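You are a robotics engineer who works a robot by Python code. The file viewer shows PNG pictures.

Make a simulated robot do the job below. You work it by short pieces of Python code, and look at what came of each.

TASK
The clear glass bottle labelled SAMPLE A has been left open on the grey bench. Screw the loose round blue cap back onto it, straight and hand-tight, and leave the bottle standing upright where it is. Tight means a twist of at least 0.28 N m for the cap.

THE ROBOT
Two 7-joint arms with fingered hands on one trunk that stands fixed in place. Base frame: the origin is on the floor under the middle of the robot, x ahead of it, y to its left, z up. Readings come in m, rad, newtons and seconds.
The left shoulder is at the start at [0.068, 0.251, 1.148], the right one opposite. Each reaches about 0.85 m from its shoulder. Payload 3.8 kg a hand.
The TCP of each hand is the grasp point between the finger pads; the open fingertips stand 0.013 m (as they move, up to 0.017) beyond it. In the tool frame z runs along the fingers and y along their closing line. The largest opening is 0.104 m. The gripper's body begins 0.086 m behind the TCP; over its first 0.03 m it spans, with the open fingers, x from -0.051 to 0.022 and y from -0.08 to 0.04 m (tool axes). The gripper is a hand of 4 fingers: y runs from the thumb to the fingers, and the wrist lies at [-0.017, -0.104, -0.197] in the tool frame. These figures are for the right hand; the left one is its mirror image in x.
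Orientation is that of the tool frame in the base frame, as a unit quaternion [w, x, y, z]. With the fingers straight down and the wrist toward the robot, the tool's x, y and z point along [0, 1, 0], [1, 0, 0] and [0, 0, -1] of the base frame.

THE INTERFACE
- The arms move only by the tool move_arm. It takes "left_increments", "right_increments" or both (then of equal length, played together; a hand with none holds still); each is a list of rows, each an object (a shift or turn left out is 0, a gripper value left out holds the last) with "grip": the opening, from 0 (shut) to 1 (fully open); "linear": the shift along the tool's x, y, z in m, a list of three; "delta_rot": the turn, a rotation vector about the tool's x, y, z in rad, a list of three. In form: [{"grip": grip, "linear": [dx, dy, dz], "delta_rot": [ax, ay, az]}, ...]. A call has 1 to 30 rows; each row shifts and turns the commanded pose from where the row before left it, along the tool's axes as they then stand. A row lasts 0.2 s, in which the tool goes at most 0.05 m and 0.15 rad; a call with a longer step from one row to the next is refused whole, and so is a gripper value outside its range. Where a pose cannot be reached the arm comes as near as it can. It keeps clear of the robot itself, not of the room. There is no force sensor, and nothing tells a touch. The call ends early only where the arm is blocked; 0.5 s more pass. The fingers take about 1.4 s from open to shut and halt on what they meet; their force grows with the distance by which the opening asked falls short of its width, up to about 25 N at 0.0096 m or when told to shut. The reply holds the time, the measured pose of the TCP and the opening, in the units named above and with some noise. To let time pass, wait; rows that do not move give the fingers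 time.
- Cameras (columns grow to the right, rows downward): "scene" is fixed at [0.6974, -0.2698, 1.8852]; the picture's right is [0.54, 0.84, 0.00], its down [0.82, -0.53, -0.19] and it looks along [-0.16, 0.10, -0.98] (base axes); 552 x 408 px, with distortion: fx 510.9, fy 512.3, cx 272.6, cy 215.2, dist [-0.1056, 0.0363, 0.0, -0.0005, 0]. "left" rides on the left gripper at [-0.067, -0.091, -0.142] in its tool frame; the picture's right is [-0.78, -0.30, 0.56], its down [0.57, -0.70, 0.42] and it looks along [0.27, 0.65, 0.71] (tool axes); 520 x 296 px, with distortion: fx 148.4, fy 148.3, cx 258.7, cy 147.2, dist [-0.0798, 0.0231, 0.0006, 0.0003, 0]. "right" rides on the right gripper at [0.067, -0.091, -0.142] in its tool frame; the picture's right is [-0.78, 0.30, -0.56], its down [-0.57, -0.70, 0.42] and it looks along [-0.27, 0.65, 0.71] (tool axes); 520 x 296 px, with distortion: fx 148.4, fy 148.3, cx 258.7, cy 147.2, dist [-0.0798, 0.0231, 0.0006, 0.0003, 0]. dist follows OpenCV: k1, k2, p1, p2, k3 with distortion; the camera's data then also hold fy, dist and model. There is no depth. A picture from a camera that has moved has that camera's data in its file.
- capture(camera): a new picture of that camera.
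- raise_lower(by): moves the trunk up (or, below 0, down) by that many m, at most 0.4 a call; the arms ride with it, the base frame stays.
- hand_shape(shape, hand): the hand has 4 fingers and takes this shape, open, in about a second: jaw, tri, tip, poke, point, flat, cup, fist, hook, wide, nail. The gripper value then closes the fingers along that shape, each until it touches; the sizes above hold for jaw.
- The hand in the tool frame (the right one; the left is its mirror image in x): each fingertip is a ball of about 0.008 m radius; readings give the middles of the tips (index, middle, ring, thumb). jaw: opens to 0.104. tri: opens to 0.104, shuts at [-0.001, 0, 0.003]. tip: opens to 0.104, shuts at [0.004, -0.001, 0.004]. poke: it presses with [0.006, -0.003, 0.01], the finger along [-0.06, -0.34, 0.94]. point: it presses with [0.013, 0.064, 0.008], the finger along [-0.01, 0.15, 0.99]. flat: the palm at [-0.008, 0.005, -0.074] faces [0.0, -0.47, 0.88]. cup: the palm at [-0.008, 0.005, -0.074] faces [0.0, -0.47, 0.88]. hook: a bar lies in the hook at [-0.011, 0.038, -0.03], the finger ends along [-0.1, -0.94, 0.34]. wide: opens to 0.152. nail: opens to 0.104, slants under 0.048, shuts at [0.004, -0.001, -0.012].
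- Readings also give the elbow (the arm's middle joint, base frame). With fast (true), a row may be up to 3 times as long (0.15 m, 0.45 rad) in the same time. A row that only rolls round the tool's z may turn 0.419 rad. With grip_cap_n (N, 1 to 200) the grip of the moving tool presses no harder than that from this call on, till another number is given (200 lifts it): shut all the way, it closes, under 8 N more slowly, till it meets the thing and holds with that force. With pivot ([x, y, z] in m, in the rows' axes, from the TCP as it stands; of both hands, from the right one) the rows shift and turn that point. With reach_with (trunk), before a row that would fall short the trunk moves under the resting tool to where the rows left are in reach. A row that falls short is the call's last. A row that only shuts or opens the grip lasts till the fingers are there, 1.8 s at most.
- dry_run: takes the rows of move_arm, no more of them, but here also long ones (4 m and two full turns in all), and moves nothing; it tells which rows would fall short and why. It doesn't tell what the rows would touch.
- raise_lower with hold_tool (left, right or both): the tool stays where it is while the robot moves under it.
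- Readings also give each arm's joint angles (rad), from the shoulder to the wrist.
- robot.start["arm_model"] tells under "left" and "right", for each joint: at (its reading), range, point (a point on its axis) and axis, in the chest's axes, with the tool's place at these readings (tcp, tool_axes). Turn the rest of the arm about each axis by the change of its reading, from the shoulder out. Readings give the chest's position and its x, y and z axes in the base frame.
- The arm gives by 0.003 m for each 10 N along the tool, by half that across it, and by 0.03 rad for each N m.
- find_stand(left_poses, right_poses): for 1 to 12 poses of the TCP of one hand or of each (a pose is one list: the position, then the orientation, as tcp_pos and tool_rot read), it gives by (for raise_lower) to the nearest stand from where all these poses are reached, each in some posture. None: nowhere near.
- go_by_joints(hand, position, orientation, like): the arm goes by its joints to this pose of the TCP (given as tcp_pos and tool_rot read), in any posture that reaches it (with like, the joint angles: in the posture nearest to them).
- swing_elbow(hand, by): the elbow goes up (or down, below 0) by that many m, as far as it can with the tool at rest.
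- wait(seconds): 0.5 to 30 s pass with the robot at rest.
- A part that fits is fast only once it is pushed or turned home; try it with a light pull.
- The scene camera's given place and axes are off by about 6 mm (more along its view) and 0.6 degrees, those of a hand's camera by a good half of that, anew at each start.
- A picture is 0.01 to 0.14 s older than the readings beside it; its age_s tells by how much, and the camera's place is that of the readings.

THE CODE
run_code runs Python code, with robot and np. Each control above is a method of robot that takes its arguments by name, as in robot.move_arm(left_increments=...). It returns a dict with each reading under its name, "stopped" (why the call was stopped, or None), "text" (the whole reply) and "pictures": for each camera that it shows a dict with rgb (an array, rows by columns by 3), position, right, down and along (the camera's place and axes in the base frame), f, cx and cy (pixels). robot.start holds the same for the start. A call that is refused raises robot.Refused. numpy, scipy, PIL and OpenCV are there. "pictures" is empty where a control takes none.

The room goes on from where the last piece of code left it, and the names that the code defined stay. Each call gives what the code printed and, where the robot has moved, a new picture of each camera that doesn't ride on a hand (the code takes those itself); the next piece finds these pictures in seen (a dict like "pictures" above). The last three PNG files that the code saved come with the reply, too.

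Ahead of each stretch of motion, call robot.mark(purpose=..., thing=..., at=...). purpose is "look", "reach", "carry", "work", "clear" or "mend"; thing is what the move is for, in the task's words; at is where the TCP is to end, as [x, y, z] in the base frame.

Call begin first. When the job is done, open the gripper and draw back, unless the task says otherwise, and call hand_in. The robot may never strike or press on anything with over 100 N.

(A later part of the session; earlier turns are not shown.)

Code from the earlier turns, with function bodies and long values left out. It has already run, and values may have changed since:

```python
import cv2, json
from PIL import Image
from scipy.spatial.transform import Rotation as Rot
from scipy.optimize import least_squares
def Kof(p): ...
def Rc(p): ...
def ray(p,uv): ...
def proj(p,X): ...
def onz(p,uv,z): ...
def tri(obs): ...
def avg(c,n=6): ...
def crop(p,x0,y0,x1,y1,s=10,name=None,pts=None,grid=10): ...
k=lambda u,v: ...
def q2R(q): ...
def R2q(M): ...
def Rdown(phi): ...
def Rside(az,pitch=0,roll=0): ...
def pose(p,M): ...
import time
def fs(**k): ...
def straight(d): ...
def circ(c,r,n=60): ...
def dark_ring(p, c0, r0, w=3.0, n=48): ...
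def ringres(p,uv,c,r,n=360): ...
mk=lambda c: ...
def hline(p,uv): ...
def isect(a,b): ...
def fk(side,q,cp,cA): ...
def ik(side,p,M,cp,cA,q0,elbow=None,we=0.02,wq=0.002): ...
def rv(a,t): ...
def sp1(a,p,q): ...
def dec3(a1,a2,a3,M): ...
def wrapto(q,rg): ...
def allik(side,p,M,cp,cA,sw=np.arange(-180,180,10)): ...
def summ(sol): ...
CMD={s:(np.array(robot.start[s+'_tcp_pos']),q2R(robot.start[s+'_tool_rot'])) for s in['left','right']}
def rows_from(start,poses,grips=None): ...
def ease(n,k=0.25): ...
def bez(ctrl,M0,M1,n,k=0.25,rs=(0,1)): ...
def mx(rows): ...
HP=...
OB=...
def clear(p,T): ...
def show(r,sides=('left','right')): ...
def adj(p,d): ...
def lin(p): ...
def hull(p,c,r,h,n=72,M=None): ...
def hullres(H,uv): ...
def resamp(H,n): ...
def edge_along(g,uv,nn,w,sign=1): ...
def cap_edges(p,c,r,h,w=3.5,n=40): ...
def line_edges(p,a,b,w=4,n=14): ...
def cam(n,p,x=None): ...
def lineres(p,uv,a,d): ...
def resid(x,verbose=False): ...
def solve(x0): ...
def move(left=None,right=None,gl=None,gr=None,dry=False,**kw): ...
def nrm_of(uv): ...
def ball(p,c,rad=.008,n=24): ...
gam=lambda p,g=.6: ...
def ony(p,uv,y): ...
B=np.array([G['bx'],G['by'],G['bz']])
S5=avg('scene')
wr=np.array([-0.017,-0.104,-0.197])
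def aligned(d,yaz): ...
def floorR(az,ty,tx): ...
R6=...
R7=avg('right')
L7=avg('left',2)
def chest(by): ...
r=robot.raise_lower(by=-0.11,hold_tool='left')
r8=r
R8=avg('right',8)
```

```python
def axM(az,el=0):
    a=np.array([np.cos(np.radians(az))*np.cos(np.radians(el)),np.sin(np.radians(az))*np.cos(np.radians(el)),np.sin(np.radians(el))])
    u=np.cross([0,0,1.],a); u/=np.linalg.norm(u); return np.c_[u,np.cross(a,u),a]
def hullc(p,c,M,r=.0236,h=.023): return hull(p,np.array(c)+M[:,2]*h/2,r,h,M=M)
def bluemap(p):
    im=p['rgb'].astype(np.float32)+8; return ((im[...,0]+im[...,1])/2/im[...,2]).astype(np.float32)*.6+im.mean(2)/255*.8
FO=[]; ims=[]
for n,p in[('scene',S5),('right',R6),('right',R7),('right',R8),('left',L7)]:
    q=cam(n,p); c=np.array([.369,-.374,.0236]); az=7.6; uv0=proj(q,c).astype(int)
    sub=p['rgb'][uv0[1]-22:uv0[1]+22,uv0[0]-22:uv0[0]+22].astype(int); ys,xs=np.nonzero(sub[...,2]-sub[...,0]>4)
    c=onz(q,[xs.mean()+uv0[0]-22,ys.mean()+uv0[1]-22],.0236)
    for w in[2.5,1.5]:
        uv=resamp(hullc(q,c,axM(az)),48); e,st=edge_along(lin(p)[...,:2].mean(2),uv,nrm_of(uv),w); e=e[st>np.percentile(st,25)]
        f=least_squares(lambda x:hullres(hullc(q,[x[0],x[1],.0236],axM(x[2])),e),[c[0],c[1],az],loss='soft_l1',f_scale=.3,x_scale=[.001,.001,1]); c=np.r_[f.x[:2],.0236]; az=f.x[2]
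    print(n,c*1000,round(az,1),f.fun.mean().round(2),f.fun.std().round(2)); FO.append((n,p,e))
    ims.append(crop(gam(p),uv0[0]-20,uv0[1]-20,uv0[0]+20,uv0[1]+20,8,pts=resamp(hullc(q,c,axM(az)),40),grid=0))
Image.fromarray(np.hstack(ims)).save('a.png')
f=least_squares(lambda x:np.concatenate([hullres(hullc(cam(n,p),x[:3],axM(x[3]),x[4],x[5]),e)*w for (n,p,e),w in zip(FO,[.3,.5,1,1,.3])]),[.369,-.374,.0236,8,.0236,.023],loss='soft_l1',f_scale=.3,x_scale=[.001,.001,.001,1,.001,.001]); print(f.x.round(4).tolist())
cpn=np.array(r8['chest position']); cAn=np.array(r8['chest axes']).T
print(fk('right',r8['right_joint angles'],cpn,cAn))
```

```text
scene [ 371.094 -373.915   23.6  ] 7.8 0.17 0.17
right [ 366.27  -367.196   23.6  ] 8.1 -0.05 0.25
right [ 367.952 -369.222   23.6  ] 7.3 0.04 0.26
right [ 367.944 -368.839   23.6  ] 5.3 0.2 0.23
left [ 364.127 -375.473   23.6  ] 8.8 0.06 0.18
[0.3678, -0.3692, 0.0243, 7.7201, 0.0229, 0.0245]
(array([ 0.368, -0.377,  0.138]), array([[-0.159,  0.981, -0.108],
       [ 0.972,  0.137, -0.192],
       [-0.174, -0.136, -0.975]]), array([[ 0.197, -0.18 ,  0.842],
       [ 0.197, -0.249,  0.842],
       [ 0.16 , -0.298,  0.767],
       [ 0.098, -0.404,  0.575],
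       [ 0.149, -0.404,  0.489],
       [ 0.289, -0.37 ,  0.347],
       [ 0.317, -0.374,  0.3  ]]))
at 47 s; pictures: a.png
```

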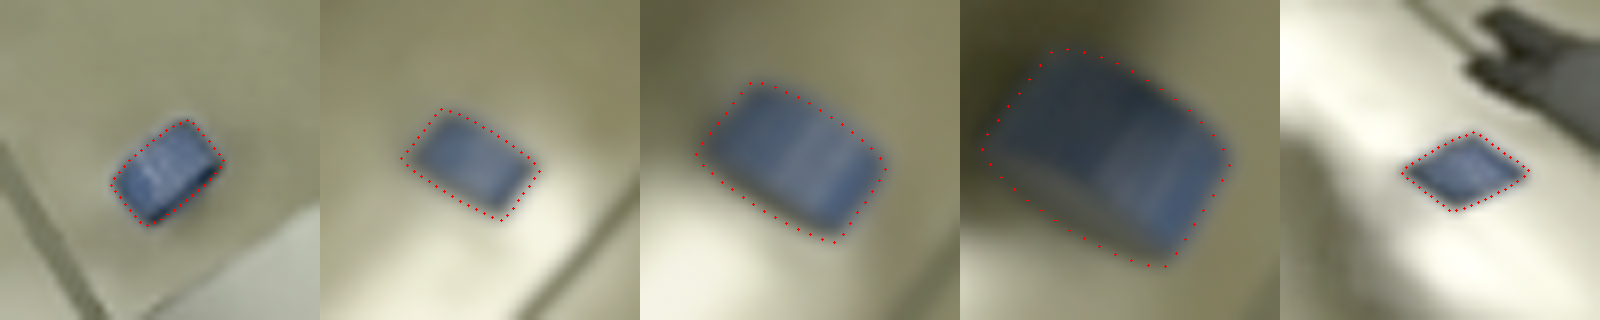

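```python
def sync(r,sides=('left','right')):
    for s in sides: CMD[s]=(np.array(r[s+'_tcp_pos']),q2R(r[s+'_tool_rot']))
sync(r8)
CF=np.array([.368,-.369,.0235]); MF2=floorR(7.5,10,9)
tgt=np.array([.368,-.369,.0285])-MF2[:,2]*.004+MF2[:,1]*(-.002); print(tgt,np.linalg.norm(tgt+MF2@wr-[.197,-.249,.842]))
p0=CMD['right'][0]
path=bez([p0,[.368,-.369,.09],tgt],CMD['right'][1],MF2,8)
t=robot.dry_run(right_increments=rows_from(CMD['right'],path))['text']; print(t)
if t.startswith('every'):
    robot.mark(purpose='mend',thing='loose round blue cap, fallen on the floor',at=tgt.tolist())
    r=move(right=path); print(r['chest position']); r9=r
    R9=avg('right',8); q=cam('right',R9)
    tp=np.array(r['right_tcp_pos']); TM=q2R(r['right_tool_rot']); tips=tp+np.array(r['right_fingertips'])@TM.T; print(tips)
    crop(gam(R9,.45),200,120,310,225,10,'a.png',pts=resamp(hullc(q,CF,axM(7.5),h=.024),40))
```

```text
[ 0.367 -0.369  0.033] 0.61606149614741
every row is in reach
right fingertips at the last pose, as now bent (base frame): [[0.4, -0.355, 0.021], [0.403, -0.375, 0.024], [0.373, -0.389, 0.091], [0.33, -0.374, 0.036]]
{'right_increments': [0.016, 0.006]}
t 49.2 stopped None
right [0.3684, -0.3676, 0.0305] [0.001, 0.649, 0.752, -0.114] w 0.0563 q [0.414, 0.246, -0.218, 0.517, -0.321, 0.084, 0.424] el [0.1985, -0.323, 0.5239]
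   tips [[0.0103, 0.0359, 0.0038], [-0.0109, 0.0374, 0.0037], [-0.0298, -0.0064, -0.0541], [-0.0003, -0.0367, 0.0037]]
   err right [ 1.8  0.9 -2.2] mm rot(base) [ 0.29 -0.16  0.11]
["right joints allow a turn about the tool's z of: [0.175, -0.349]"]
[0.1823, -0.0005, 0.8488]
[[ 0.401 -0.353  0.019]
 [ 0.406 -0.374  0.022]
 [ 0.375 -0.388  0.089]
 [ 0.332 -0.373  0.033]]
at 49 s; pictures: scene, a.png
```

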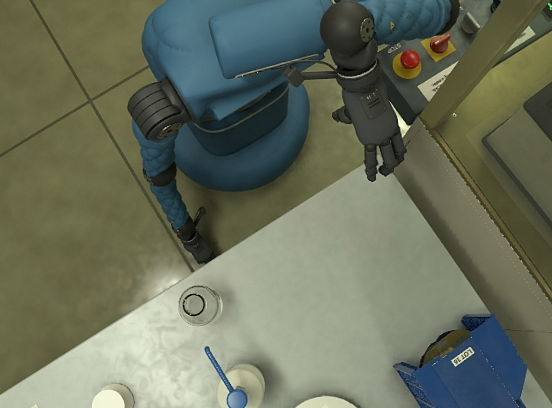

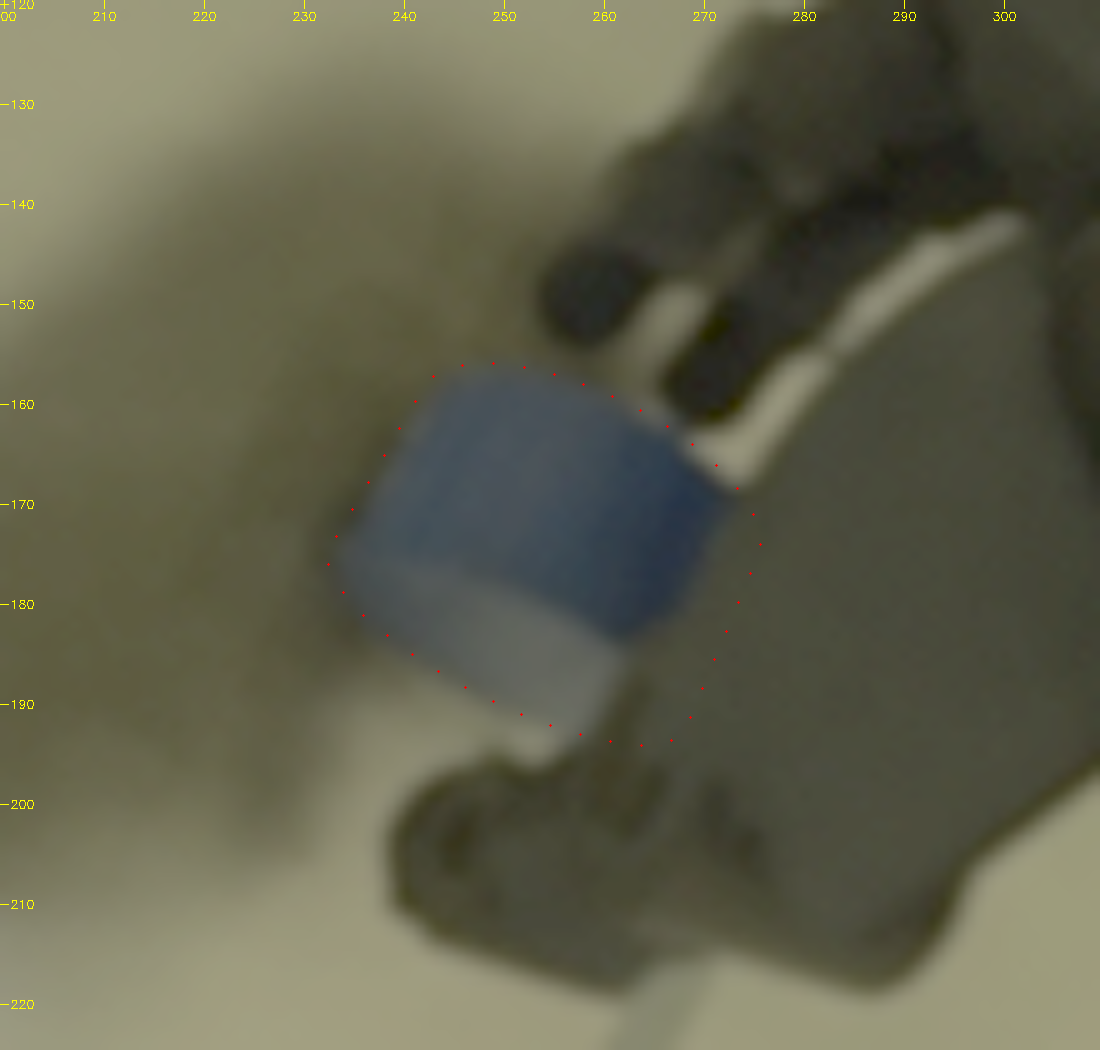

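```python
r=move(right=[CMD['right']]*2,gr=[0.0,0.0],grip_cap_n=7); r10=r
R10=avg('right',8); q=cam('right',R10)
def tipsb(r,s='right'): return np.array(r[s+'_tcp_pos'])+np.array(r[s+'_fingertips'])@q2R(r[s+'_tool_rot']).T
print(tipsb(r))
crop(gam(R10,.45),200,120,310,225,10,'a.png',pts=resamp(hullc(q,CF,axM(7.5),h=.024),40))
```

```text
{'right_increments': [0.0, 0.0]}
t 51.5 stopped None
right [0.3681, -0.3677, 0.0305] [0.001, 0.649, 0.752, -0.114] w 0.007 q [0.412, 0.246, -0.22, 0.518, -0.321, 0.082, 0.426] el [0.1985, -0.323, 0.5239]
   tips [[0.0069, 0.0081, 0.0042], [-0.0108, 0.007, 0.0031], [-0.0301, -0.0067, -0.0553], [0.0007, -0.0174, 0.0043]]
   err right [ 1.5  0.8 -2.2] mm rot(base) [ 0.29 -0.16  0.11]
["right joints allow a turn about the tool's z of: [0.175, -0.349]"]
[[ 0.374 -0.361  0.024]
 [ 0.376 -0.378  0.028]
 [ 0.374 -0.388  0.09 ]
 [ 0.35  -0.37   0.029]]
at 51 s; pictures: scene, a.png
```

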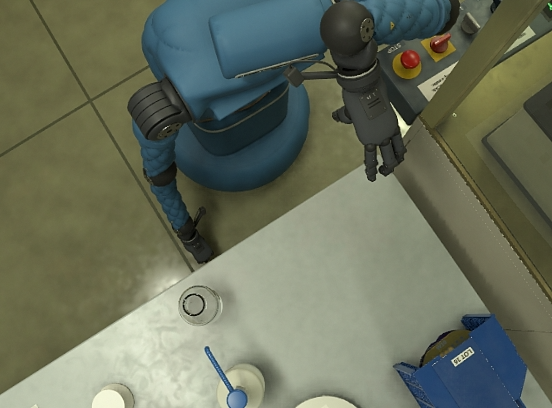

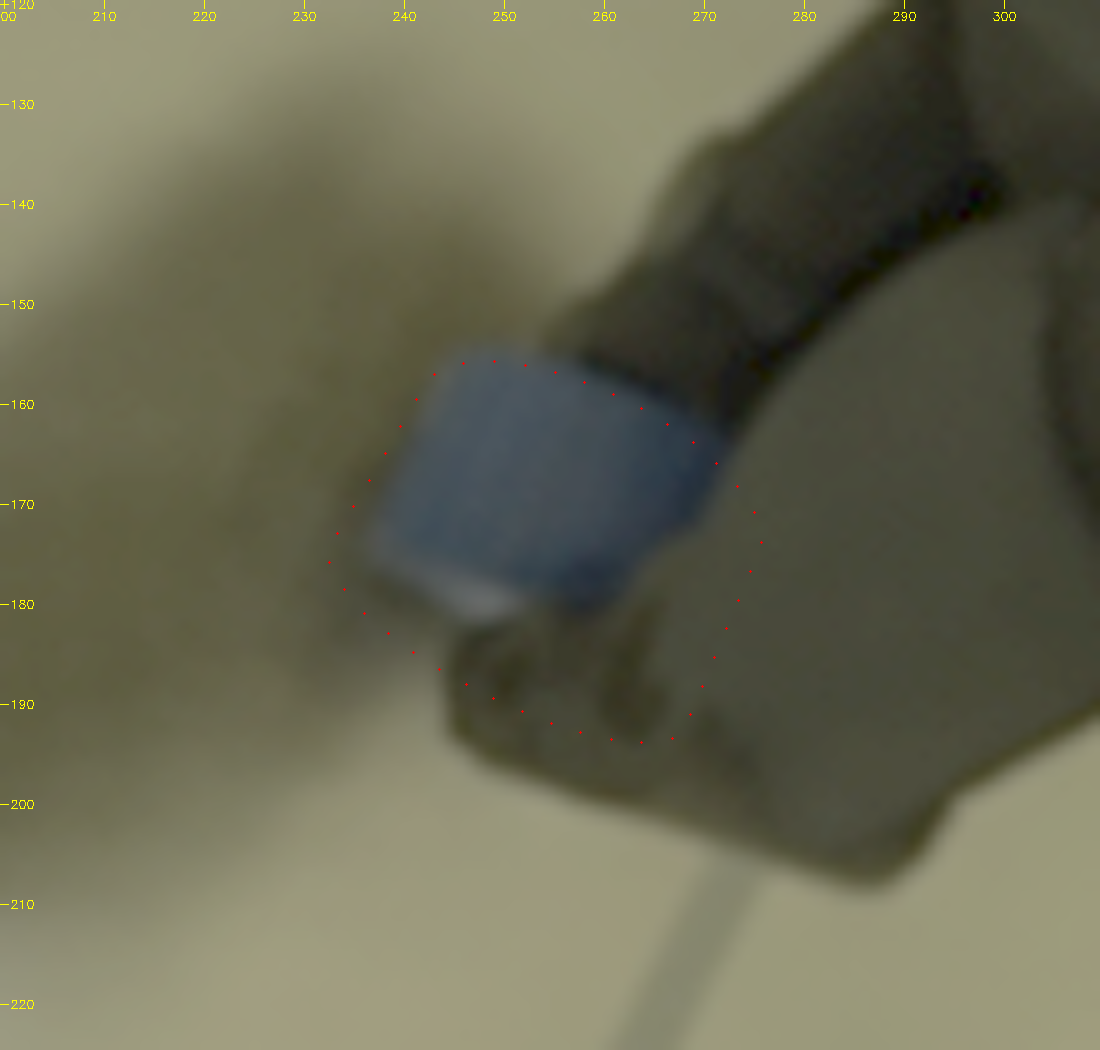

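```python
p0,M0=CMD['right']
robot.mark(purpose='mend',thing='loose round blue cap, lifted from the floor',at=(p0+[0,0,.04]).tolist())
r=move(right=bez([p0,p0+[-.003,0,.04]],M0,M0,5)); r11=r
R11=avg('right',8); L11=avg('left',6)
time.sleep(1.0)
R11b=avg('right',8)
a=crop(gam(R11,.45),220,135,295,210,9);b=crop(gam(R11b,.45),220,135,295,210,9); Image.fromarray(np.hstack([a,b])).save('a.png')
u=proj(cam('left',L11),CMD['right'][0]).astype(int); crop(gam(L11),u[0]-25,u[1]-25,u[0]+35,u[1]+25,14,'b.png')
```

```text
{'right_increments': [0.01, 0.0]}
t 53.1 stopped None
right [0.3639, -0.3675, 0.0719] [0.001, 0.649, 0.752, -0.114] w 0.006 q [0.215, 0.398, -0.36, 0.986, -0.213, -0.173, 0.529] el [0.1409, -0.3641, 0.5445]
   tips [[0.0069, 0.0081, 0.0042], [-0.0111, 0.0064, 0.0016], [-0.0303, -0.0051, -0.064], [-0.0012, -0.0157, 0.003]]
   err right [ 0.3  1.  -0.8] mm rot(base) [ 0.29 -0.16  0.11]
["right joints allow a turn about the tool's z of: [0.524, -1.222]"]
at 53 s; pictures: scene, a.png, b.png
```

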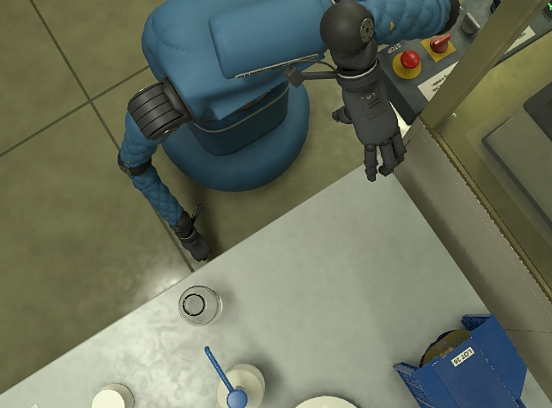

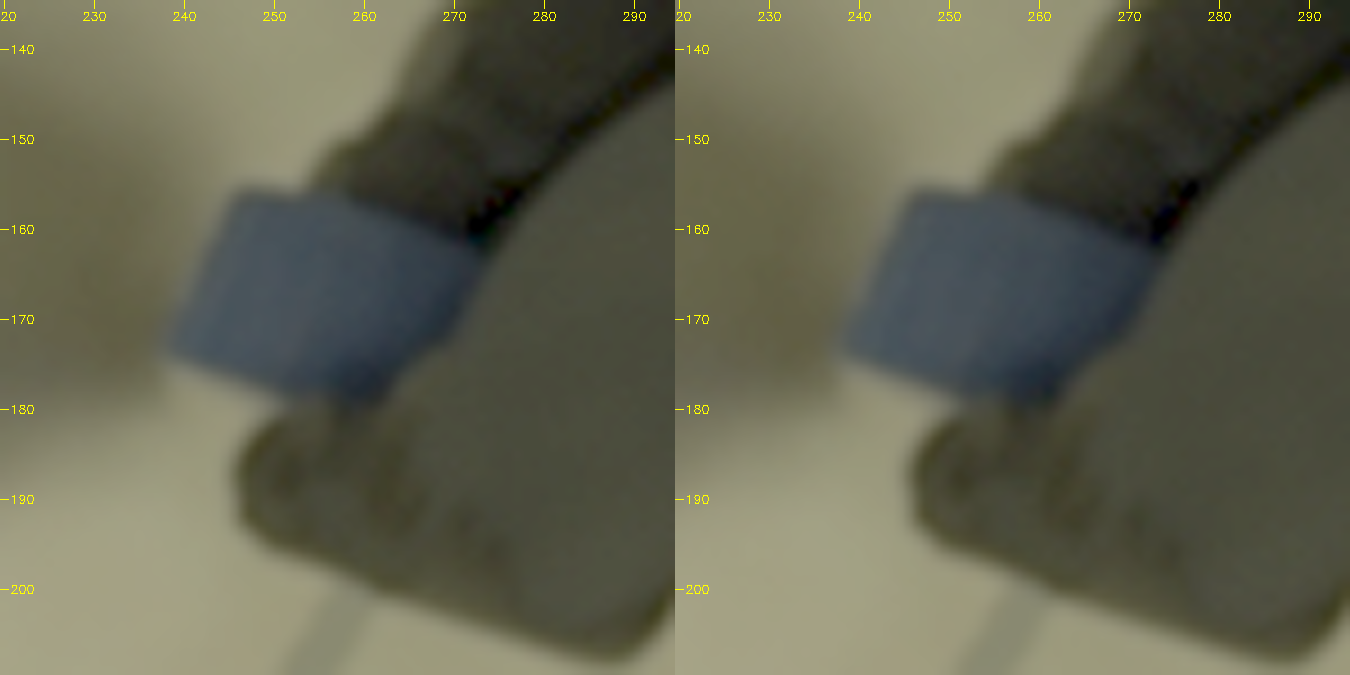

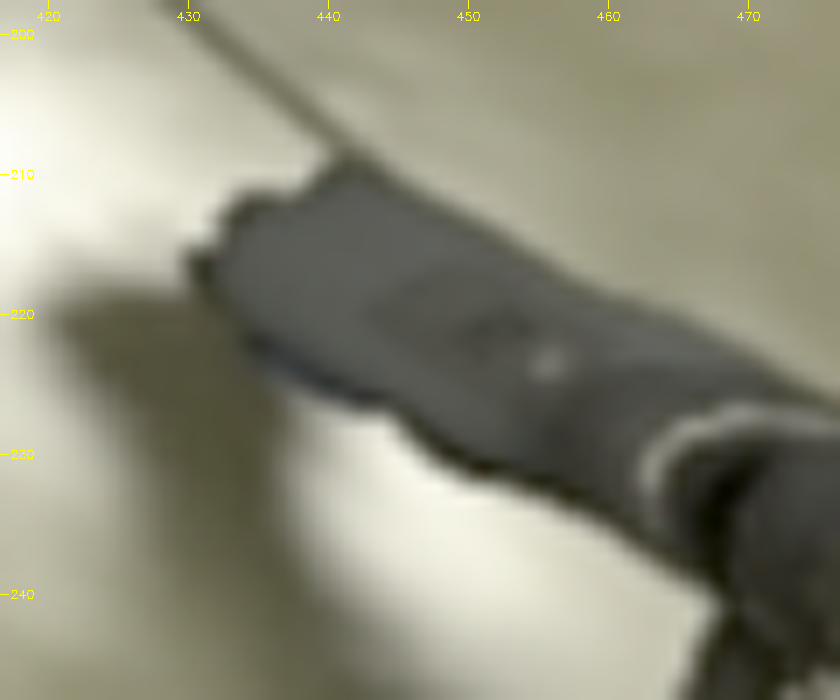

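```python
def toolcam(p,r,s='right'):
    q=dict(cam(s,p)); tp=np.array(r[s+'_tcp_pos']); TM=q2R(r[s+'_tool_rot'])
    q['position']=TM.T@(q['position']-tp)
    for kk in('right','down','along'): q[kk]=TM.T@q[kk]
    return q
def nM(n):
    n=np.array(n,float); n/=np.linalg.norm(n); u=np.cross(n,[0.3,0.1,1.]) if abs(n[2])<.8 else np.cross(n,[0,1.,0]); u/=np.linalg.norm(u); return np.c_[u,np.cross(n,u),n]
def blue_edges(p,box,th=None):
    x0,y0,x1,y1=box; im=cv2.resize(p['rgb'][y0:y1,x0:x1].astype(np.float32),None,fx=8,fy=8,interpolation=cv2.INTER_CUBIC)
    b=(im[...,2]-im[...,0])/(im.sum(2)/3+6); b=cv2.GaussianBlur(b,(0,0),3)
    if th is None: th=(np.percentile(b,97)*.6+np.percentile(b,30)*1.4)/2
    cs,_=cv2.findContours((b>th).astype(np.uint8),0,1); c=max(cs,key=len)[:,0]
    return (c[::6]+.5)/8-.5+[x0,y0]
qT=toolcam(R11,r11); print(qT['position'])
e=blue_edges(R11,(225,140,290,200)); keep=~((e[:,0]>259)&(e[:,1]>163))
def f_(x): return np.r_[hullres(hullc(qT,x[:3],nM([x[3],-1,x[4]]),.0235,.024),e[keep]), (x[:3]-[0,0.002,.004])/.004]
f=least_squares(f_,[0,0,.004,0,.4],x_scale=[.001]*3+[.05]*2,loss='soft_l1'); cT=f.x[:3]; nT=nM([f.x[3],-1,f.x[4]])[:,2]; print(cT*1000,nT,f.fun.std())
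for t in np.array(r11['right_fingertips'])[[0,1,3]]:
    d=t-cT; print('axial',round(d@nT*1000,1),'radial',round(np.linalg.norm(d-nT*(d@nT))*1000,1))
Mc=nM(nT)
crop(gam(R11,.45),220,135,295,210,12,'a.png',pts=np.vstack([proj(qT,cT+(circ([0,0,z],.0235,50))@Mc.T) for z in(-.012,.012)]))
print(tipsb(r11))
```

```text
[ 0.065 -0.09  -0.142]
[  5.714   8.088 -11.779] [-0.701 -0.661  0.267] 3.082357366160758
axial 3.4 radial 15.7
axial 16.5 radial 13.9
axial 24.5 radial 15.2
[[ 0.37  -0.36   0.065]
 [ 0.372 -0.378  0.071]
 [ 0.373 -0.387  0.14 ]
 [ 0.348 -0.371  0.072]]
at 53 s; pictures: a.png
```

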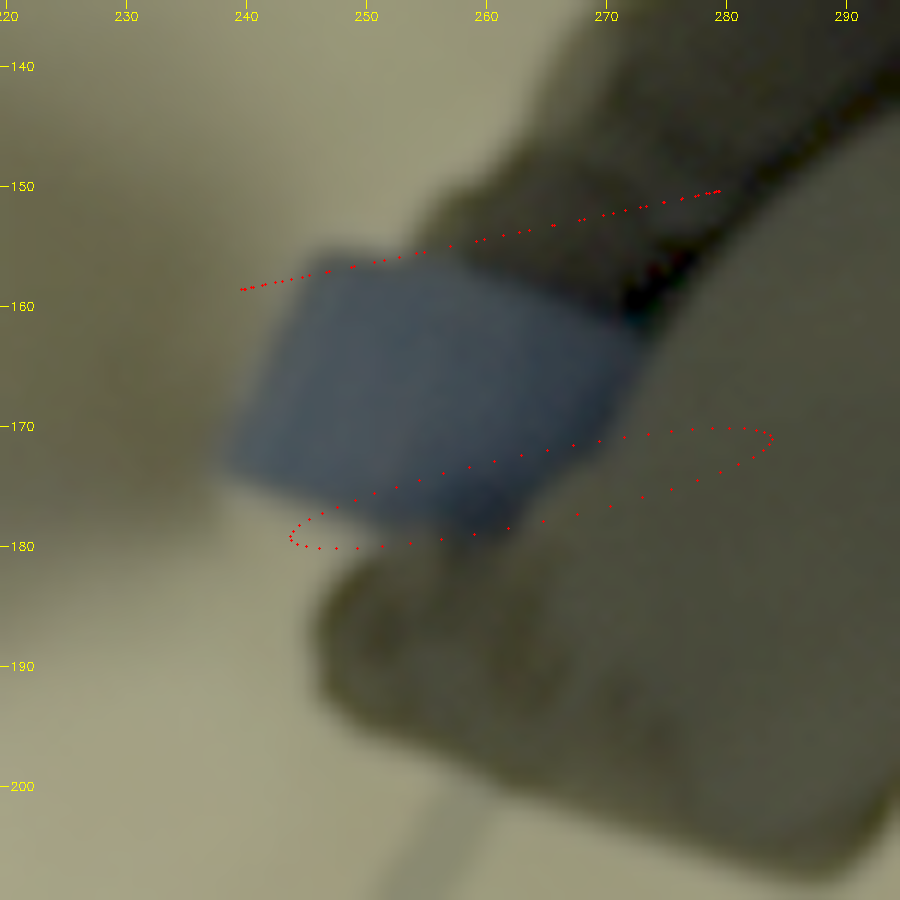

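```python
e=np.array([(238,172.8),(241.5,165),(245,157),(250,155.3),(257,156.2),(265,158.8),(271,161.3),(242,175.5),(248,177.5),(252,178.7),(258,179.6)])
tt=np.array(r11['right_fingertips'])
def f_(x):
    n=nM([x[3],-1,x[4]])[:,2]
    return np.r_[hullres(hullc(qT,x[:3],nM(n),.0235,.024),e)/.4,((tt[3]-x[:3])@n-.0195)/.002,(x[:3]-[0,0.002,.008])/.008]
f=least_squares(f_,[0,0,.006,0,.4],x_scale=[.001]*3+[.05]*2); cT=f.x[:3]; nT=nM([f.x[3],-1,f.x[4]])[:,2]; print(cT*1000,nT,f.fun)
for t in tt[[0,1,3]]:
    d=t-cT; print('axial',round(d@nT*1000,1),'radial',round(np.linalg.norm(d-nT*(d@nT))*1000,1))
Mc=nM(nT)
crop(gam(R11,.45),220,135,295,210,12,'a.png',pts=np.vstack([proj(qT,cT+(circ([0,0,z],.0235,50))@Mc.T) for z in(-.012,.012)]))
def chest(by):
    pit=np.interp(-by,[0,.19,.3],[.1323,.339,.497]); return np.array([np.interp(-by,[0,.19,.3],[.0529,.1259,.182]),-0.001,1.149+by]),Rot.from_euler('y',pit).as_matrix()
for by in[-.12,-.15,-.19]:
    cp,cA=chest(by)
    for az,pit in[(-88,8),(-95,8),(-102,8)]:
        print(by,az,pit,summ([s for s in allik('left',np.array([B[0],B[1],.968]),Rside(az,pit),cp,cA,np.arange(-150,-20,5)) if s[2][5]<0]))
    for phi in[75,-75]: print(by,'R',phi,summ([s for s in allik('right',B,Rdown(phi),cp,cA,np.arange(30,140,5)) if s[2][5]<0 and s[2][1]<1.57]))
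```

```text
[ 0.475  6.529 -2.247] [-0.225 -0.881  0.416] [ 1.676 -0.034 -1.576 -1.101  0.588  0.194 -0.567  0.76   0.644  0.264 -2.42   1.322  0.059  0.566 -1.281]
axial -0.1 radial 9.2
axial 4.3 radial 11.4
axial 22.1 radial 5.8
-0.12 -88 8  none
-0.12 -95 8 
      fam00 sw[-95] best -95 mg 0.00 q[ 1.72 -0.4  -1.57  0.8   0.26 -0.21  2.7 ] el[0.4  0.1  0.99]
-0.12 -102 8  none
-0.12 R 75 
      fam00 sw[60, 65, 70, 75, 80, 85, 90, 95, 100, 105, 110, 115, 120, 125, 130, 135] best 85 mg 0.40 q[ 2.38  0.83 -1.91  0.92  2.43 -1.61 -1.15] el[ 0.32 -0.47  1.14]
-0.12 R -75 
      fam00 sw[45, 50, 55, 60, 65, 70, 75, 80] best 60 mg 0.26 q[ 2.67  0.62 -2.26  1.44  1.61 -1.75  1.83] el[ 0.31 -0.42  1.22]
-0.15 -88 8 
      fam00 sw[-110, -105, -100, -95, -90, -85] best -90 mg 0.02 q[ 1.84 -0.38 -1.59  0.97  0.19 -0.47  2.89] el[0.41 0.1  0.99]
-0.15 -95 8 
      fam00 sw[-115, -110, -105, -100, -95, -90, -85, -70] best -90 mg 0.03 q[ 1.84 -0.37 -1.59  0.9   0.32 -0.28  2.75] el[0.42 0.11 0.99]
-0.15 -102 8 
      fam00 sw[-105, -100, -95, -90, -85, -80, -75] best -90 mg 0.01 q[ 1.84 -0.39 -1.59  0.78  1.17 -0.09  1.88] el[0.41 0.1  0.99]
-0.15 R 75 
      fam00 sw[60, 65, 70, 75, 80, 85, 90, 95, 100, 105, 110, 115, 120, 125, 130, 135] best 85 mg 0.35 q[ 2.49  0.81 -1.95  0.9   2.46 -1.66 -1.13] el[ 0.33 -0.46  1.13]
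-0.15 R -75 
      fam00 sw[45, 50, 55, 60, 65, 70, 75] best 60 mg 0.20 q[ 2.76  0.61 -2.27  1.42  1.64 -1.79  1.79] el[ 0.31 -0.42  1.2 ]
-0.19 -88 8 
      fam00 sw[-110, -105, -100, -95, -90, -85, -80] best -85 mg 0.03 q[ 1.99 -0.37 -1.6   1.04  0.31 -0.53  2.88] el[0.43 0.11 0.98]
-0.19 -95 8 
      fam00 sw[-120, -115, -110, -105, -100, -95, -90, -85, -80, -65, -60, -55] best -85 mg 0.05 q[ 1.99 -0.35 -1.6   0.99  0.42 -0.34  2.75] el[0.43 0.11 0.98]
-0.19 -102 8 
      fam00 sw[-115, -110, -105, -100, -95, -90, -85, -80, -75, -65, -60] best -90 mg 0.05 q[ 1.95 -0.35 -1.54  0.89  0.95 -0.19  2.13] el[0.43 0.11 0.97]
-0.19 R 75 
      fam00 sw[65, 70, 75, 80, 85, 90, 95, 100, 105, 110, 115, 120, 125, 130] best 80 mg 0.29 q[ 2.66  0.76 -2.09  0.84  2.57 -1.71 -1.14] el[ 0.33 -0.45  1.12]
-0.19 R -75 
      fam00 sw[55, 60, 65, 70] best 65 mg 0.10 q[ 2.83  0.63 -2.16  1.38  1.61 -1.9   1.73] el[ 0.32 -0.42  1.16]
at 53 s; pictures: a.png
```

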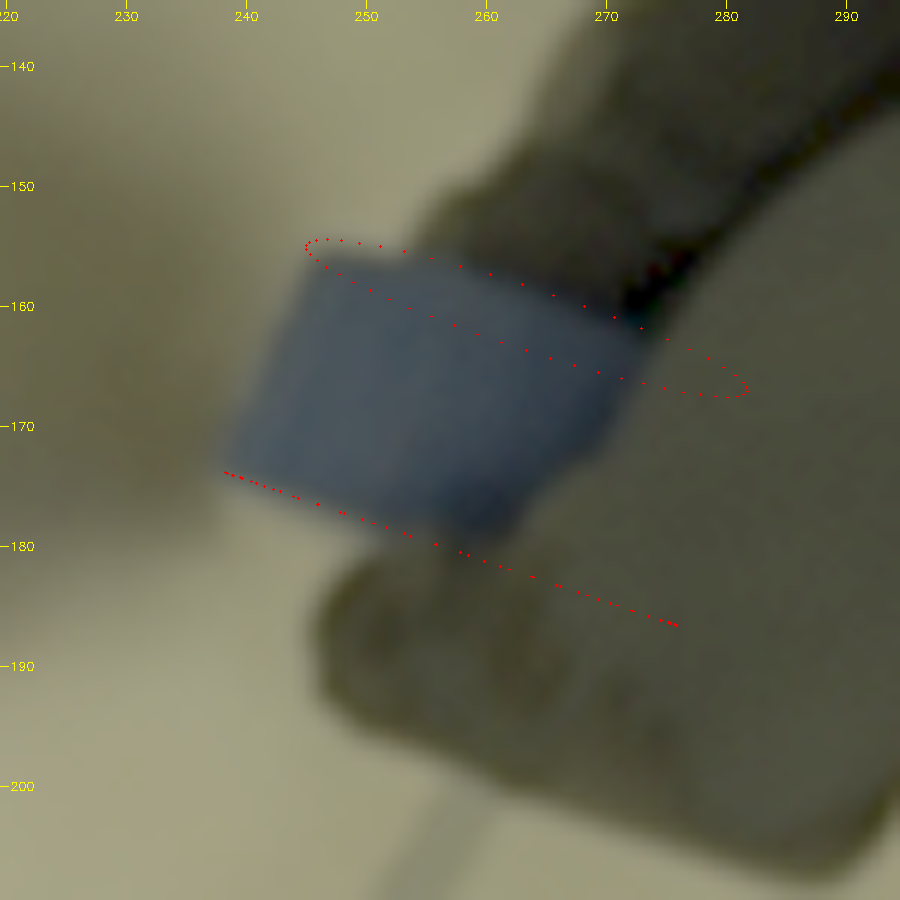

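```python
robot.mark(purpose='mend',thing='loose round blue cap, back to the bench',at=[.68,-.21,.93])
r=robot.raise_lower(by=0.13); show(r); print(r['chest position'],r['chest axes'],r['trunk travel left (down, up)']); sync(r); r12=r
cpn=np.array(r['chest position']); cAn=np.array(r['chest axes']).T
R12=avg('right',3); crop(gam(R12,.45),220,135,295,210,8,'a.png')
ML=floorR(95,52,0); print('cap normal',ML@nT,'y',ML[:,1],'z',ML[:,2])
hv=np.array([.675,-.215,.975]); p0=CMD['right'][0]
path=bez([p0,[.42,-.42,.6],[.40,-.44,1.02],[.42,-.30,1.12],[.58,-.21,1.06],hv],CMD['right'][1],ML,30,k=.16,rs=(.15,.92))
HPc=np.array([[0,0,.025],[.024,0,0],[-.024,0,0],[.012,.045,-.02],[-.011,.05,-.02],[0,.05,-.07],[-.04,.04,-.06],[0,-.05,-.06],[-.05,0,-.09],[.022,0,-.09],[.08,-.091,-.142],[-.017,-.104,-.197]])
OB['lefthand']=CMD['left'][0]+(HP*[-1,1,1])@CMD['left'][1].T; OB['bottle']=np.vstack([circ([B[0],B[1],z],rr_,12) for z,rr_ in[(1.037,.02),(1.0,.035),(.95,.035)]])
for p,T in path[8::2]:
    h=p+HPc@T.T; print(p,'bench %.3f'%np.hypot(np.maximum(.55-h[:,0],0),np.maximum(h[:,2]-.9,0)).min(),{n:round(float(np.linalg.norm(h[:,None]-o[None],axis=2).min()),3) for n,o in OB.items()})
move(right=path,dry=True)
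print(summ(allik('right',hv-[0,0,.045],ML,cpn,cAn,np.arange(30,150,10))))
```

```text
t 55.3 stopped None
left [0.544, -0.003, 1.1965] [-0.001, 0.707, 0.707, 0.0] w 0.1038 q [2.59, 0.007, -1.091, 1.031, 1.365, -2.014, 0.993] el [0.3683, 0.2261, 1.1927]
   tips [[-0.0118, 0.0586, 0.003], [0.0107, 0.0603, 0.0043], [0.0347, 0.06, 0.0008], [0.0, -0.0603, 0.0003]]
right [0.3635, -0.3677, 0.2025] [0.0, 0.649, 0.752, -0.115] w 0.0056 q [0.215, 0.375, -0.414, 0.836, 0.04, -0.183, 0.298] el [0.133, -0.3603, 0.6639]
   tips [[0.0069, 0.0081, 0.0042], [-0.0111, 0.0076, 0.0045], [-0.0293, -0.0042, -0.0645], [-0.0012, -0.0157, 0.003]]
[0.1184, -0.0014, 0.9784] [[0.9514, 0.0003, -0.3081], [0.0, 1.0, 0.001], [0.3081, -0.001, 0.9514]] [-0.13, 0.626]
cap normal [ 0.3   -0.847  0.438] y [-0.054  0.613 -0.788] z [ 0.069 -0.785 -0.616]
[ 0.393 -0.396  0.501] bench 0.094 {'bottle': 0.334, 'spout': 0.497, 'lefthand': 0.625}
[ 0.398 -0.399  0.584] bench 0.086 {'bottle': 0.268, 'spout': 0.426, 'lefthand': 0.558}
[ 0.404 -0.399  0.666] bench 0.079 {'bottle': 0.217, 'spout': 0.364, 'lefthand': 0.494}
[ 0.41  -0.395  0.749] bench 0.073 {'bottle': 0.166, 'spout': 0.314, 'lefthand': 0.433}
[ 0.418 -0.385  0.831] bench 0.068 {'bottle': 0.117, 'spout': 0.27, 'lefthand': 0.377}
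[ 0.43  -0.367  0.911] bench 0.071 {'bottle': 0.106, 'spout': 0.225, 'lefthand': 0.324}
[ 0.453 -0.338  0.985] bench 0.097 {'bottle': 0.112, 'spout': 0.203, 'lefthand': 0.248}
[ 0.497 -0.293  1.037] bench 0.120 {'bottle': 0.099, 'spout': 0.192, 'lefthand': 0.182}
[ 0.563 -0.246  1.041] bench 0.115 {'bottle': 0.091, 'spout': 0.175, 'lefthand': 0.144}
[ 0.629 -0.22   1.01 ] bench 0.082 {'bottle': 0.101, 'spout': 0.177, 'lefthand': 0.118}
[ 0.667 -0.215  0.982] bench 0.055 {'bottle': 0.115, 'spout': 0.188, 'lefthand': 0.126}
{'right_increments': [0.041, 0.078]}
every row is in reach
right fingertips at the last pose, as now bent (base frame): [[0.669, -0.213, 0.966], [0.687, -0.212, 0.967], [0.702, -0.164, 1.017], [0.678, -0.227, 0.985]]

      fam00 sw[30, 40, 50, 60, 70, 80, 90] best 50 mg 0.34 q[ 2.41  0.13 -2.19  0.88  2.08 -1.66 -1.09] el[ 0.42 -0.27  1.12]
      fam01 sw[30, 40, 50, 60, 70, 80, 90] best 50 mg 0.34 q[ 2.41  0.13 -2.19  0.88 -1.06  1.66  2.05] el[ 0.42 -0.27  1.12]
at 55 s; pictures: scene, a.png
```

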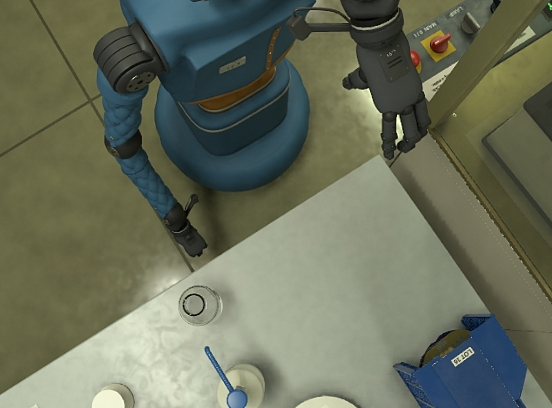

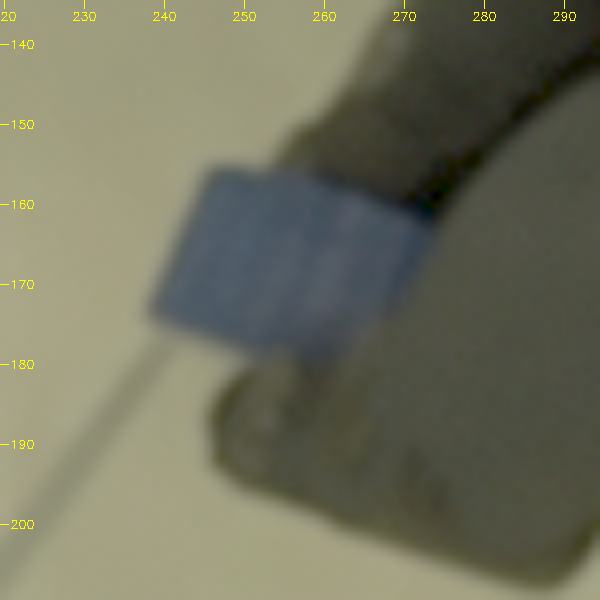

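```python
r=move(right=path); r13=r
R13=avg('right',8); L13=avg('left',8); S13=avg('scene',6)
tp=np.array(r['right_tcp_pos']); TM=q2R(r['right_tool_rot'])
ims=[]
for n,p,hw in[('left',L13,32),('scene',S13,40),('right',R13,40)]:
    q=cam(n,p); u=proj(q,tp).astype(int); s=640//(2*hw)
    ims.append(crop(gam(p,.55),u[0]-hw,u[1]-hw,u[0]+hw,u[1]+hw,s,pts=np.vstack([proj(q,tp+(cT+circ([0,0,z],.0235,24)@Mc.T)@TM.T) for z in(-.012,.012)])))
Image.fromarray(np.hstack(ims[:2])).save('a.png'); Image.fromarray(ims[2]).save('b.png'); crop(L13,0,0,520,296,3,'c.png',grid=20)
```

```text
{'right_increments': [0.041, 0.078]}
t 62.6 stopped None
right [0.6761, -0.2144, 0.9738] [0.017, -0.038, 0.898, -0.438] w 0.0046 q [2.367, 0.131, -1.925, 0.766, 1.866, -1.854, -1.115] el [0.4215, -0.2656, 1.1172]
   tips [[0.0062, 0.0073, 0.0047], [-0.0111, 0.0076, 0.0045], [-0.0293, -0.0042, -0.0645], [-0.0012, -0.0157, 0.003]]
   err right [ 1.1  0.6 -1.2] mm rot(base) [-0.01  0.16 -0.23]
["right joints allow a turn about the tool's z of: [2.967, -0.175]"]
at 63 s; pictures: scene, a.png, b.png, c.png
```

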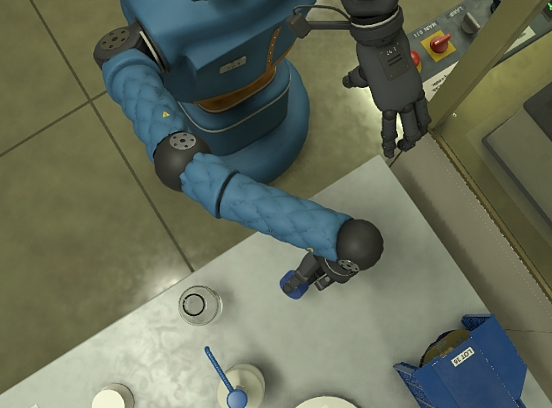

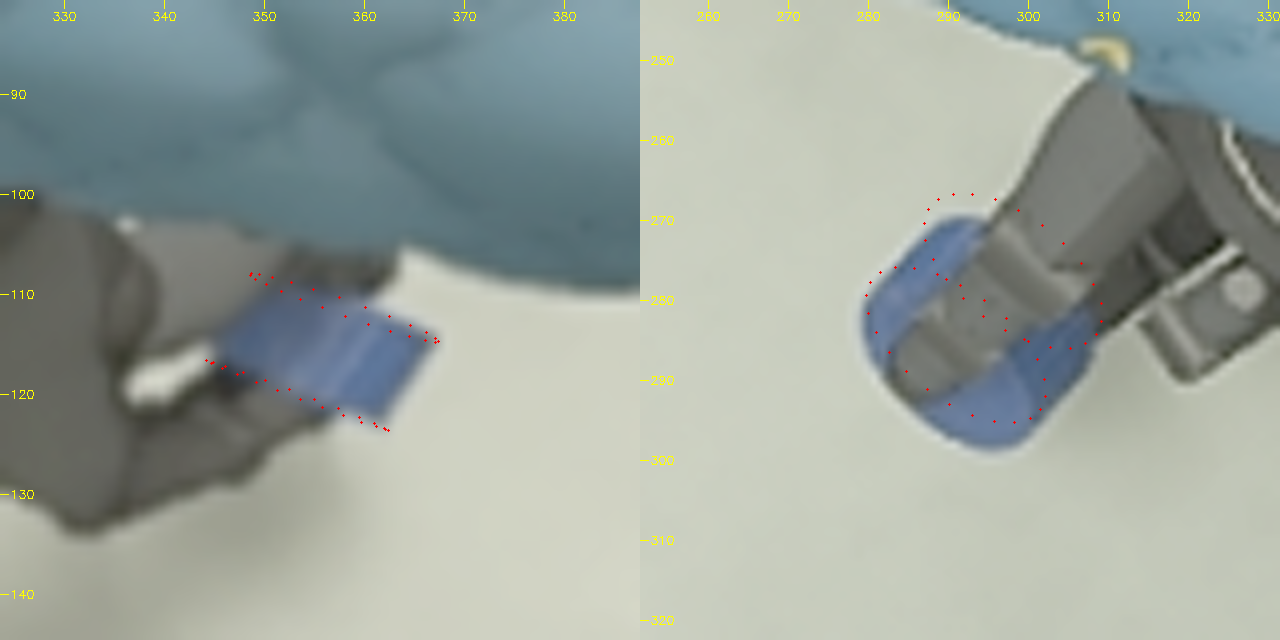

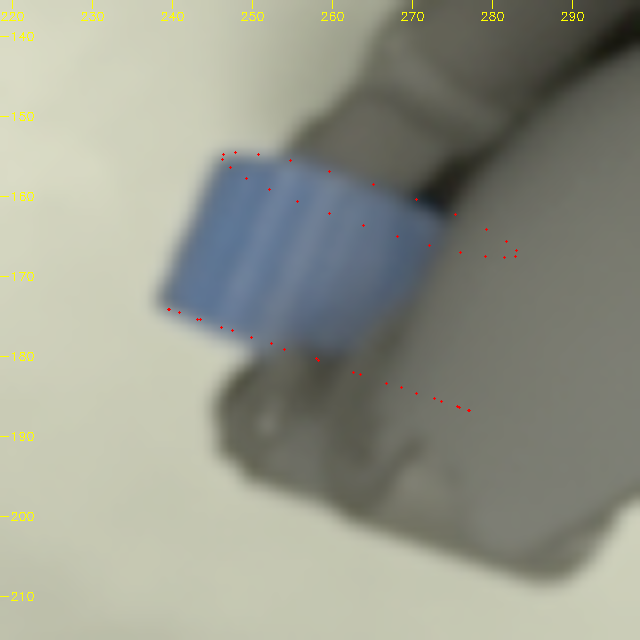

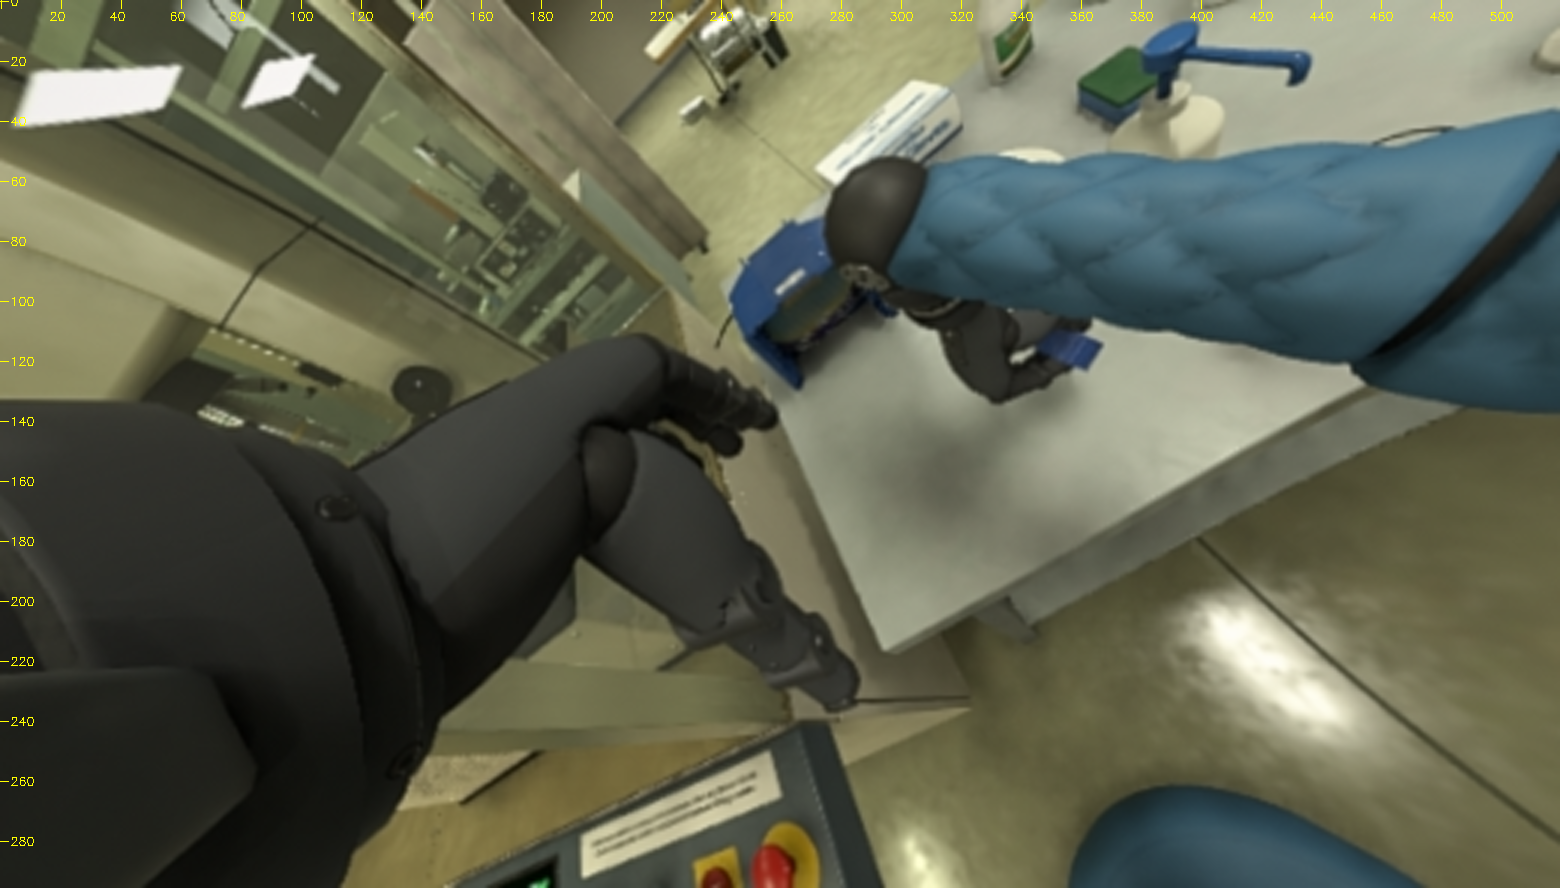

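```python
qL=cam('left',L13); qS=cam('scene',S13); qR=cam('right',R13)
eL=np.array([(367,114.8),(364.5,118.5),(361.8,122.4),(357,121.2),(350,118.3),(345,116),(347.5,112.3),(363,112.7)])
eS=np.array([(279.4,283),(281,278),(285,273.5),(289,270.3),(292,269.5),(283,290.5),(288,295.3),(292,298),(296,298.6),(299.5,297),(304,292),(307.5,287.3),(308.3,284)])
eR=np.array([(238.2,172.5),(241.7,164),(245.2,155.8),(250,154.6),(257,155.8),(265,158.8),(271,161.3),(242,175),(248,177.3),(252,178.4)])
def f_(x):
    c=tp+TM@x[:3]; Mx=nM(TM@np.array([x[3],-1,x[4]]))
    return np.r_[hullres(hullc(qL,c,Mx,.0233,.024),eL+x[5:7])/.4,hullres(hullc(qS,c,Mx,.0233,.024),eS+x[7:9])/.4,hullres(hullc(qR,c,Mx,.0233,.024),eR+x[9:11])/.4,x[5:]/[.7,.7,1,1,.5,.5]]
f=least_squares(f_,np.r_[cT,-.25,.47,np.zeros(6)],x_scale=[.001]*3+[.05]*2+[.5]*6); cT=f.x[:3]; nT=nM([f.x[3],-1,f.x[4]])[:,2]; print(cT*1000,nT,f.x[5:],f.fun.std())
print('normal in base',TM@nT,'centre',tp+TM@cT); Mc=nM(nT)
for t in np.array(r13['right_fingertips'])[[0,1,3]]:
    d=t-cT; print('axial',round(d@nT*1000,1),'radial',round(np.linalg.norm(d-nT*(d@nT))*1000,1))
qt=toolcam(L13,r13) if False else dict(qL,position=TM.T@(qL['position']-tp),right=TM.T@qL['right'],down=TM.T@qL['down'],along=TM.T@qL['along'])
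prof=[]
for uv in[(356,122.8),(353,124.2),(350.5,126.2),(348.5,128.8),(344,129.5),(340,131),(335,133.5),(332,134.2),(329,132.8)]:
    d=ray(qt,np.array(uv)+f.x[5:7]); s=(0.009-qt['position'][0])/d[0]; P_=qt['position']+s*d; prof.append(P_); print(uv,P_*1000,'dz',round((TM@P_)[2]*1000,1))
print('view dir in tool',d)
capP=np.vstack([cT+circ([0,0,z],.0233,72)@Mc.T for z in(-.012,.012)])
for ty in[45,52,58,64,70]:
    Mx=floorR(95,ty,0); print(ty,'cap tilt',np.degrees(np.arcsin((Mx@nT)[2])).round(1),'cap lowest',((capP@Mx.T)[:,2].min()*1000).round(1),'finger lowest',((np.array(prof)@Mx.T)[:,2].min()*1000).round(1))
```

```text
[-0.987 10.603  5.685] [-0.164 -0.903  0.398] [ 0.739  0.904 -0.385 -0.716  0.392  0.313] 0.7629416152772094
normal in base [ 0.237 -0.853  0.466] centre [ 0.677 -0.212  0.962]
axial 1.4 radial 7.8
axial 3.9 radial 9.9
axial 22.7 radial 13.5
(356, 122.8) [ 9.    28.243  7.225] dz -26.7
(353, 124.2) [ 9.    30.617 -2.537] dz -22.5
(350.5, 126.2) [ 9.    35.745 -8.713] dz -22.8
(348.5, 128.8) [  9.     43.775 -11.41 ] dz -27.4
(344, 129.5) [  9.     41.807 -28.957] dz -15.1
(340, 131) [  9.     43.454 -42.29 ] dz -8.2
(335, 133.5) [  9.     47.866 -57.46 ] dz -2.3
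(332, 134.2) [  9.     47.428 -67.864] dz 4.4
(329, 132.8) [  9.     39.228 -81.441] dz 19.3
view dir in tool [-0.498  0.553  0.668]
45 cap tilt 20.9 cap lowest -37.6 finger lowest -25.1
52 cap tilt 27.8 cap lowest -38.1 finger lowest -27.5
58 cap tilt 33.7 cap lowest -38.0 finger lowest -31.1
64 cap tilt 39.5 cap lowest -37.6 finger lowest -34.3
70 cap tilt 45.4 cap lowest -36.8 finger lowest -37.2
at 63 s; pictures: none, as the robot has not moved
```

```python
M0=floorR(95,60,0); td=np.array([.672,-.195,.939]); sd=np.array([np.cos(np.radians(100)),np.sin(np.radians(100)),0])
tipT=lambda w: np.array([-.002,w/2+.0075,.0045])
tip0=td+M0@tipT(0); print('tip0',tip0)
key=np.array([[0,0,60,0],[.005,-.0015,56,.008],[.011,-.005,50,.018],[.019,-.009,43,.028],[.029,-.013,36,.038],[.041,-.015,30,.048],[.053,-.015,25,.056],[.064,-.012,20,.064],[.070,0,13,.070],[.069,.016,6,.072],[.066,.026,0,.072]])
path=bez([CMD['right'][0],td+[0,0,.015],td],CMD['right'][1],M0,6); gr=[None]*6
for u in np.linspace(0,10,16)[1:]:
    s_,v_,t_,w_=[np.interp(u,np.arange(11),key[:,j]) for j in range(4)]
    Mx=floorR(np.interp(u,[0,7,10],[95,95,80]),t_,0); p=tip0+sd*s_+[0,0,v_]-Mx@tipT(w_)
    path.append((p,Mx)); gr.append(w_/.104); print(p,round(t_),round(w_,3),'thumb',p+Mx@[0,-w_/2-.009,.003],'wrist',p+Mx@wr)
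t=robot.dry_run(right_increments=rows_from(CMD['right'],path,gr))['text']; print(t)
```

```text
tip0 [ 0.674 -0.195  0.93 ]
[ 0.672 -0.194  0.94 ] 57 0.005 thumb [ 0.672 -0.202  0.948] wrist [ 0.679 -0.083  1.134]
[ 0.671 -0.192  0.941] 54 0.011 thumb [ 0.672 -0.203  0.951] wrist [ 0.68  -0.093  1.141]
[ 0.671 -0.191  0.941] 50 0.018 thumb [ 0.672 -0.205  0.953] wrist [ 0.68  -0.106  1.147]
[ 0.67 -0.19  0.94] 45 0.025 thumb [ 0.672 -0.207  0.953] wrist [ 0.681 -0.122  1.152]
[ 0.669 -0.188  0.938] 41 0.031 thumb [ 0.671 -0.208  0.952] wrist [ 0.682 -0.137  1.156]
[ 0.669 -0.185  0.936] 36 0.038 thumb [ 0.671 -0.21   0.951] wrist [ 0.683 -0.152  1.157]
[ 0.668 -0.182  0.936] 32 0.045 thumb [ 0.67 -0.21  0.95] wrist [ 0.683 -0.164  1.158]
[ 0.667 -0.177  0.935] 28 0.051 thumb [ 0.669 -0.209  0.948] wrist [ 0.683 -0.174  1.158]
[ 0.665 -0.173  0.934] 25 0.056 thumb [ 0.668 -0.208  0.947] wrist [ 0.683 -0.183  1.157]
[ 0.664 -0.169  0.936] 22 0.061 thumb [ 0.668 -0.207  0.947] wrist [ 0.684 -0.192  1.157]
[ 0.663 -0.167  0.939] 18 0.066 thumb [ 0.665 -0.208  0.949] wrist [ 0.682 -0.206  1.158]
[ 0.66  -0.166  0.944] 13 0.07 thumb [ 0.66  -0.21   0.951] wrist [ 0.677 -0.223  1.16 ]
[ 0.658 -0.169  0.952] 8 0.071 thumb [ 0.655 -0.213  0.955] wrist [ 0.67  -0.244  1.162]
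[ 0.655 -0.171  0.957] 4 0.072 thumb [ 0.65  -0.215  0.957] wrist [ 0.662 -0.262  1.161]
[ 0.653 -0.172  0.961] 0 0.072 thumb [ 0.645 -0.217  0.958] wrist [ 0.652 -0.278  1.158]
every row is in reach
right fingertips at the last pose, as now bent (base frame): [[0.648, -0.164, 0.955], [0.666, -0.167, 0.956], [0.683, -0.181, 1.024], [0.652, -0.188, 0.957]]
at 63 s; pictures: scene
```

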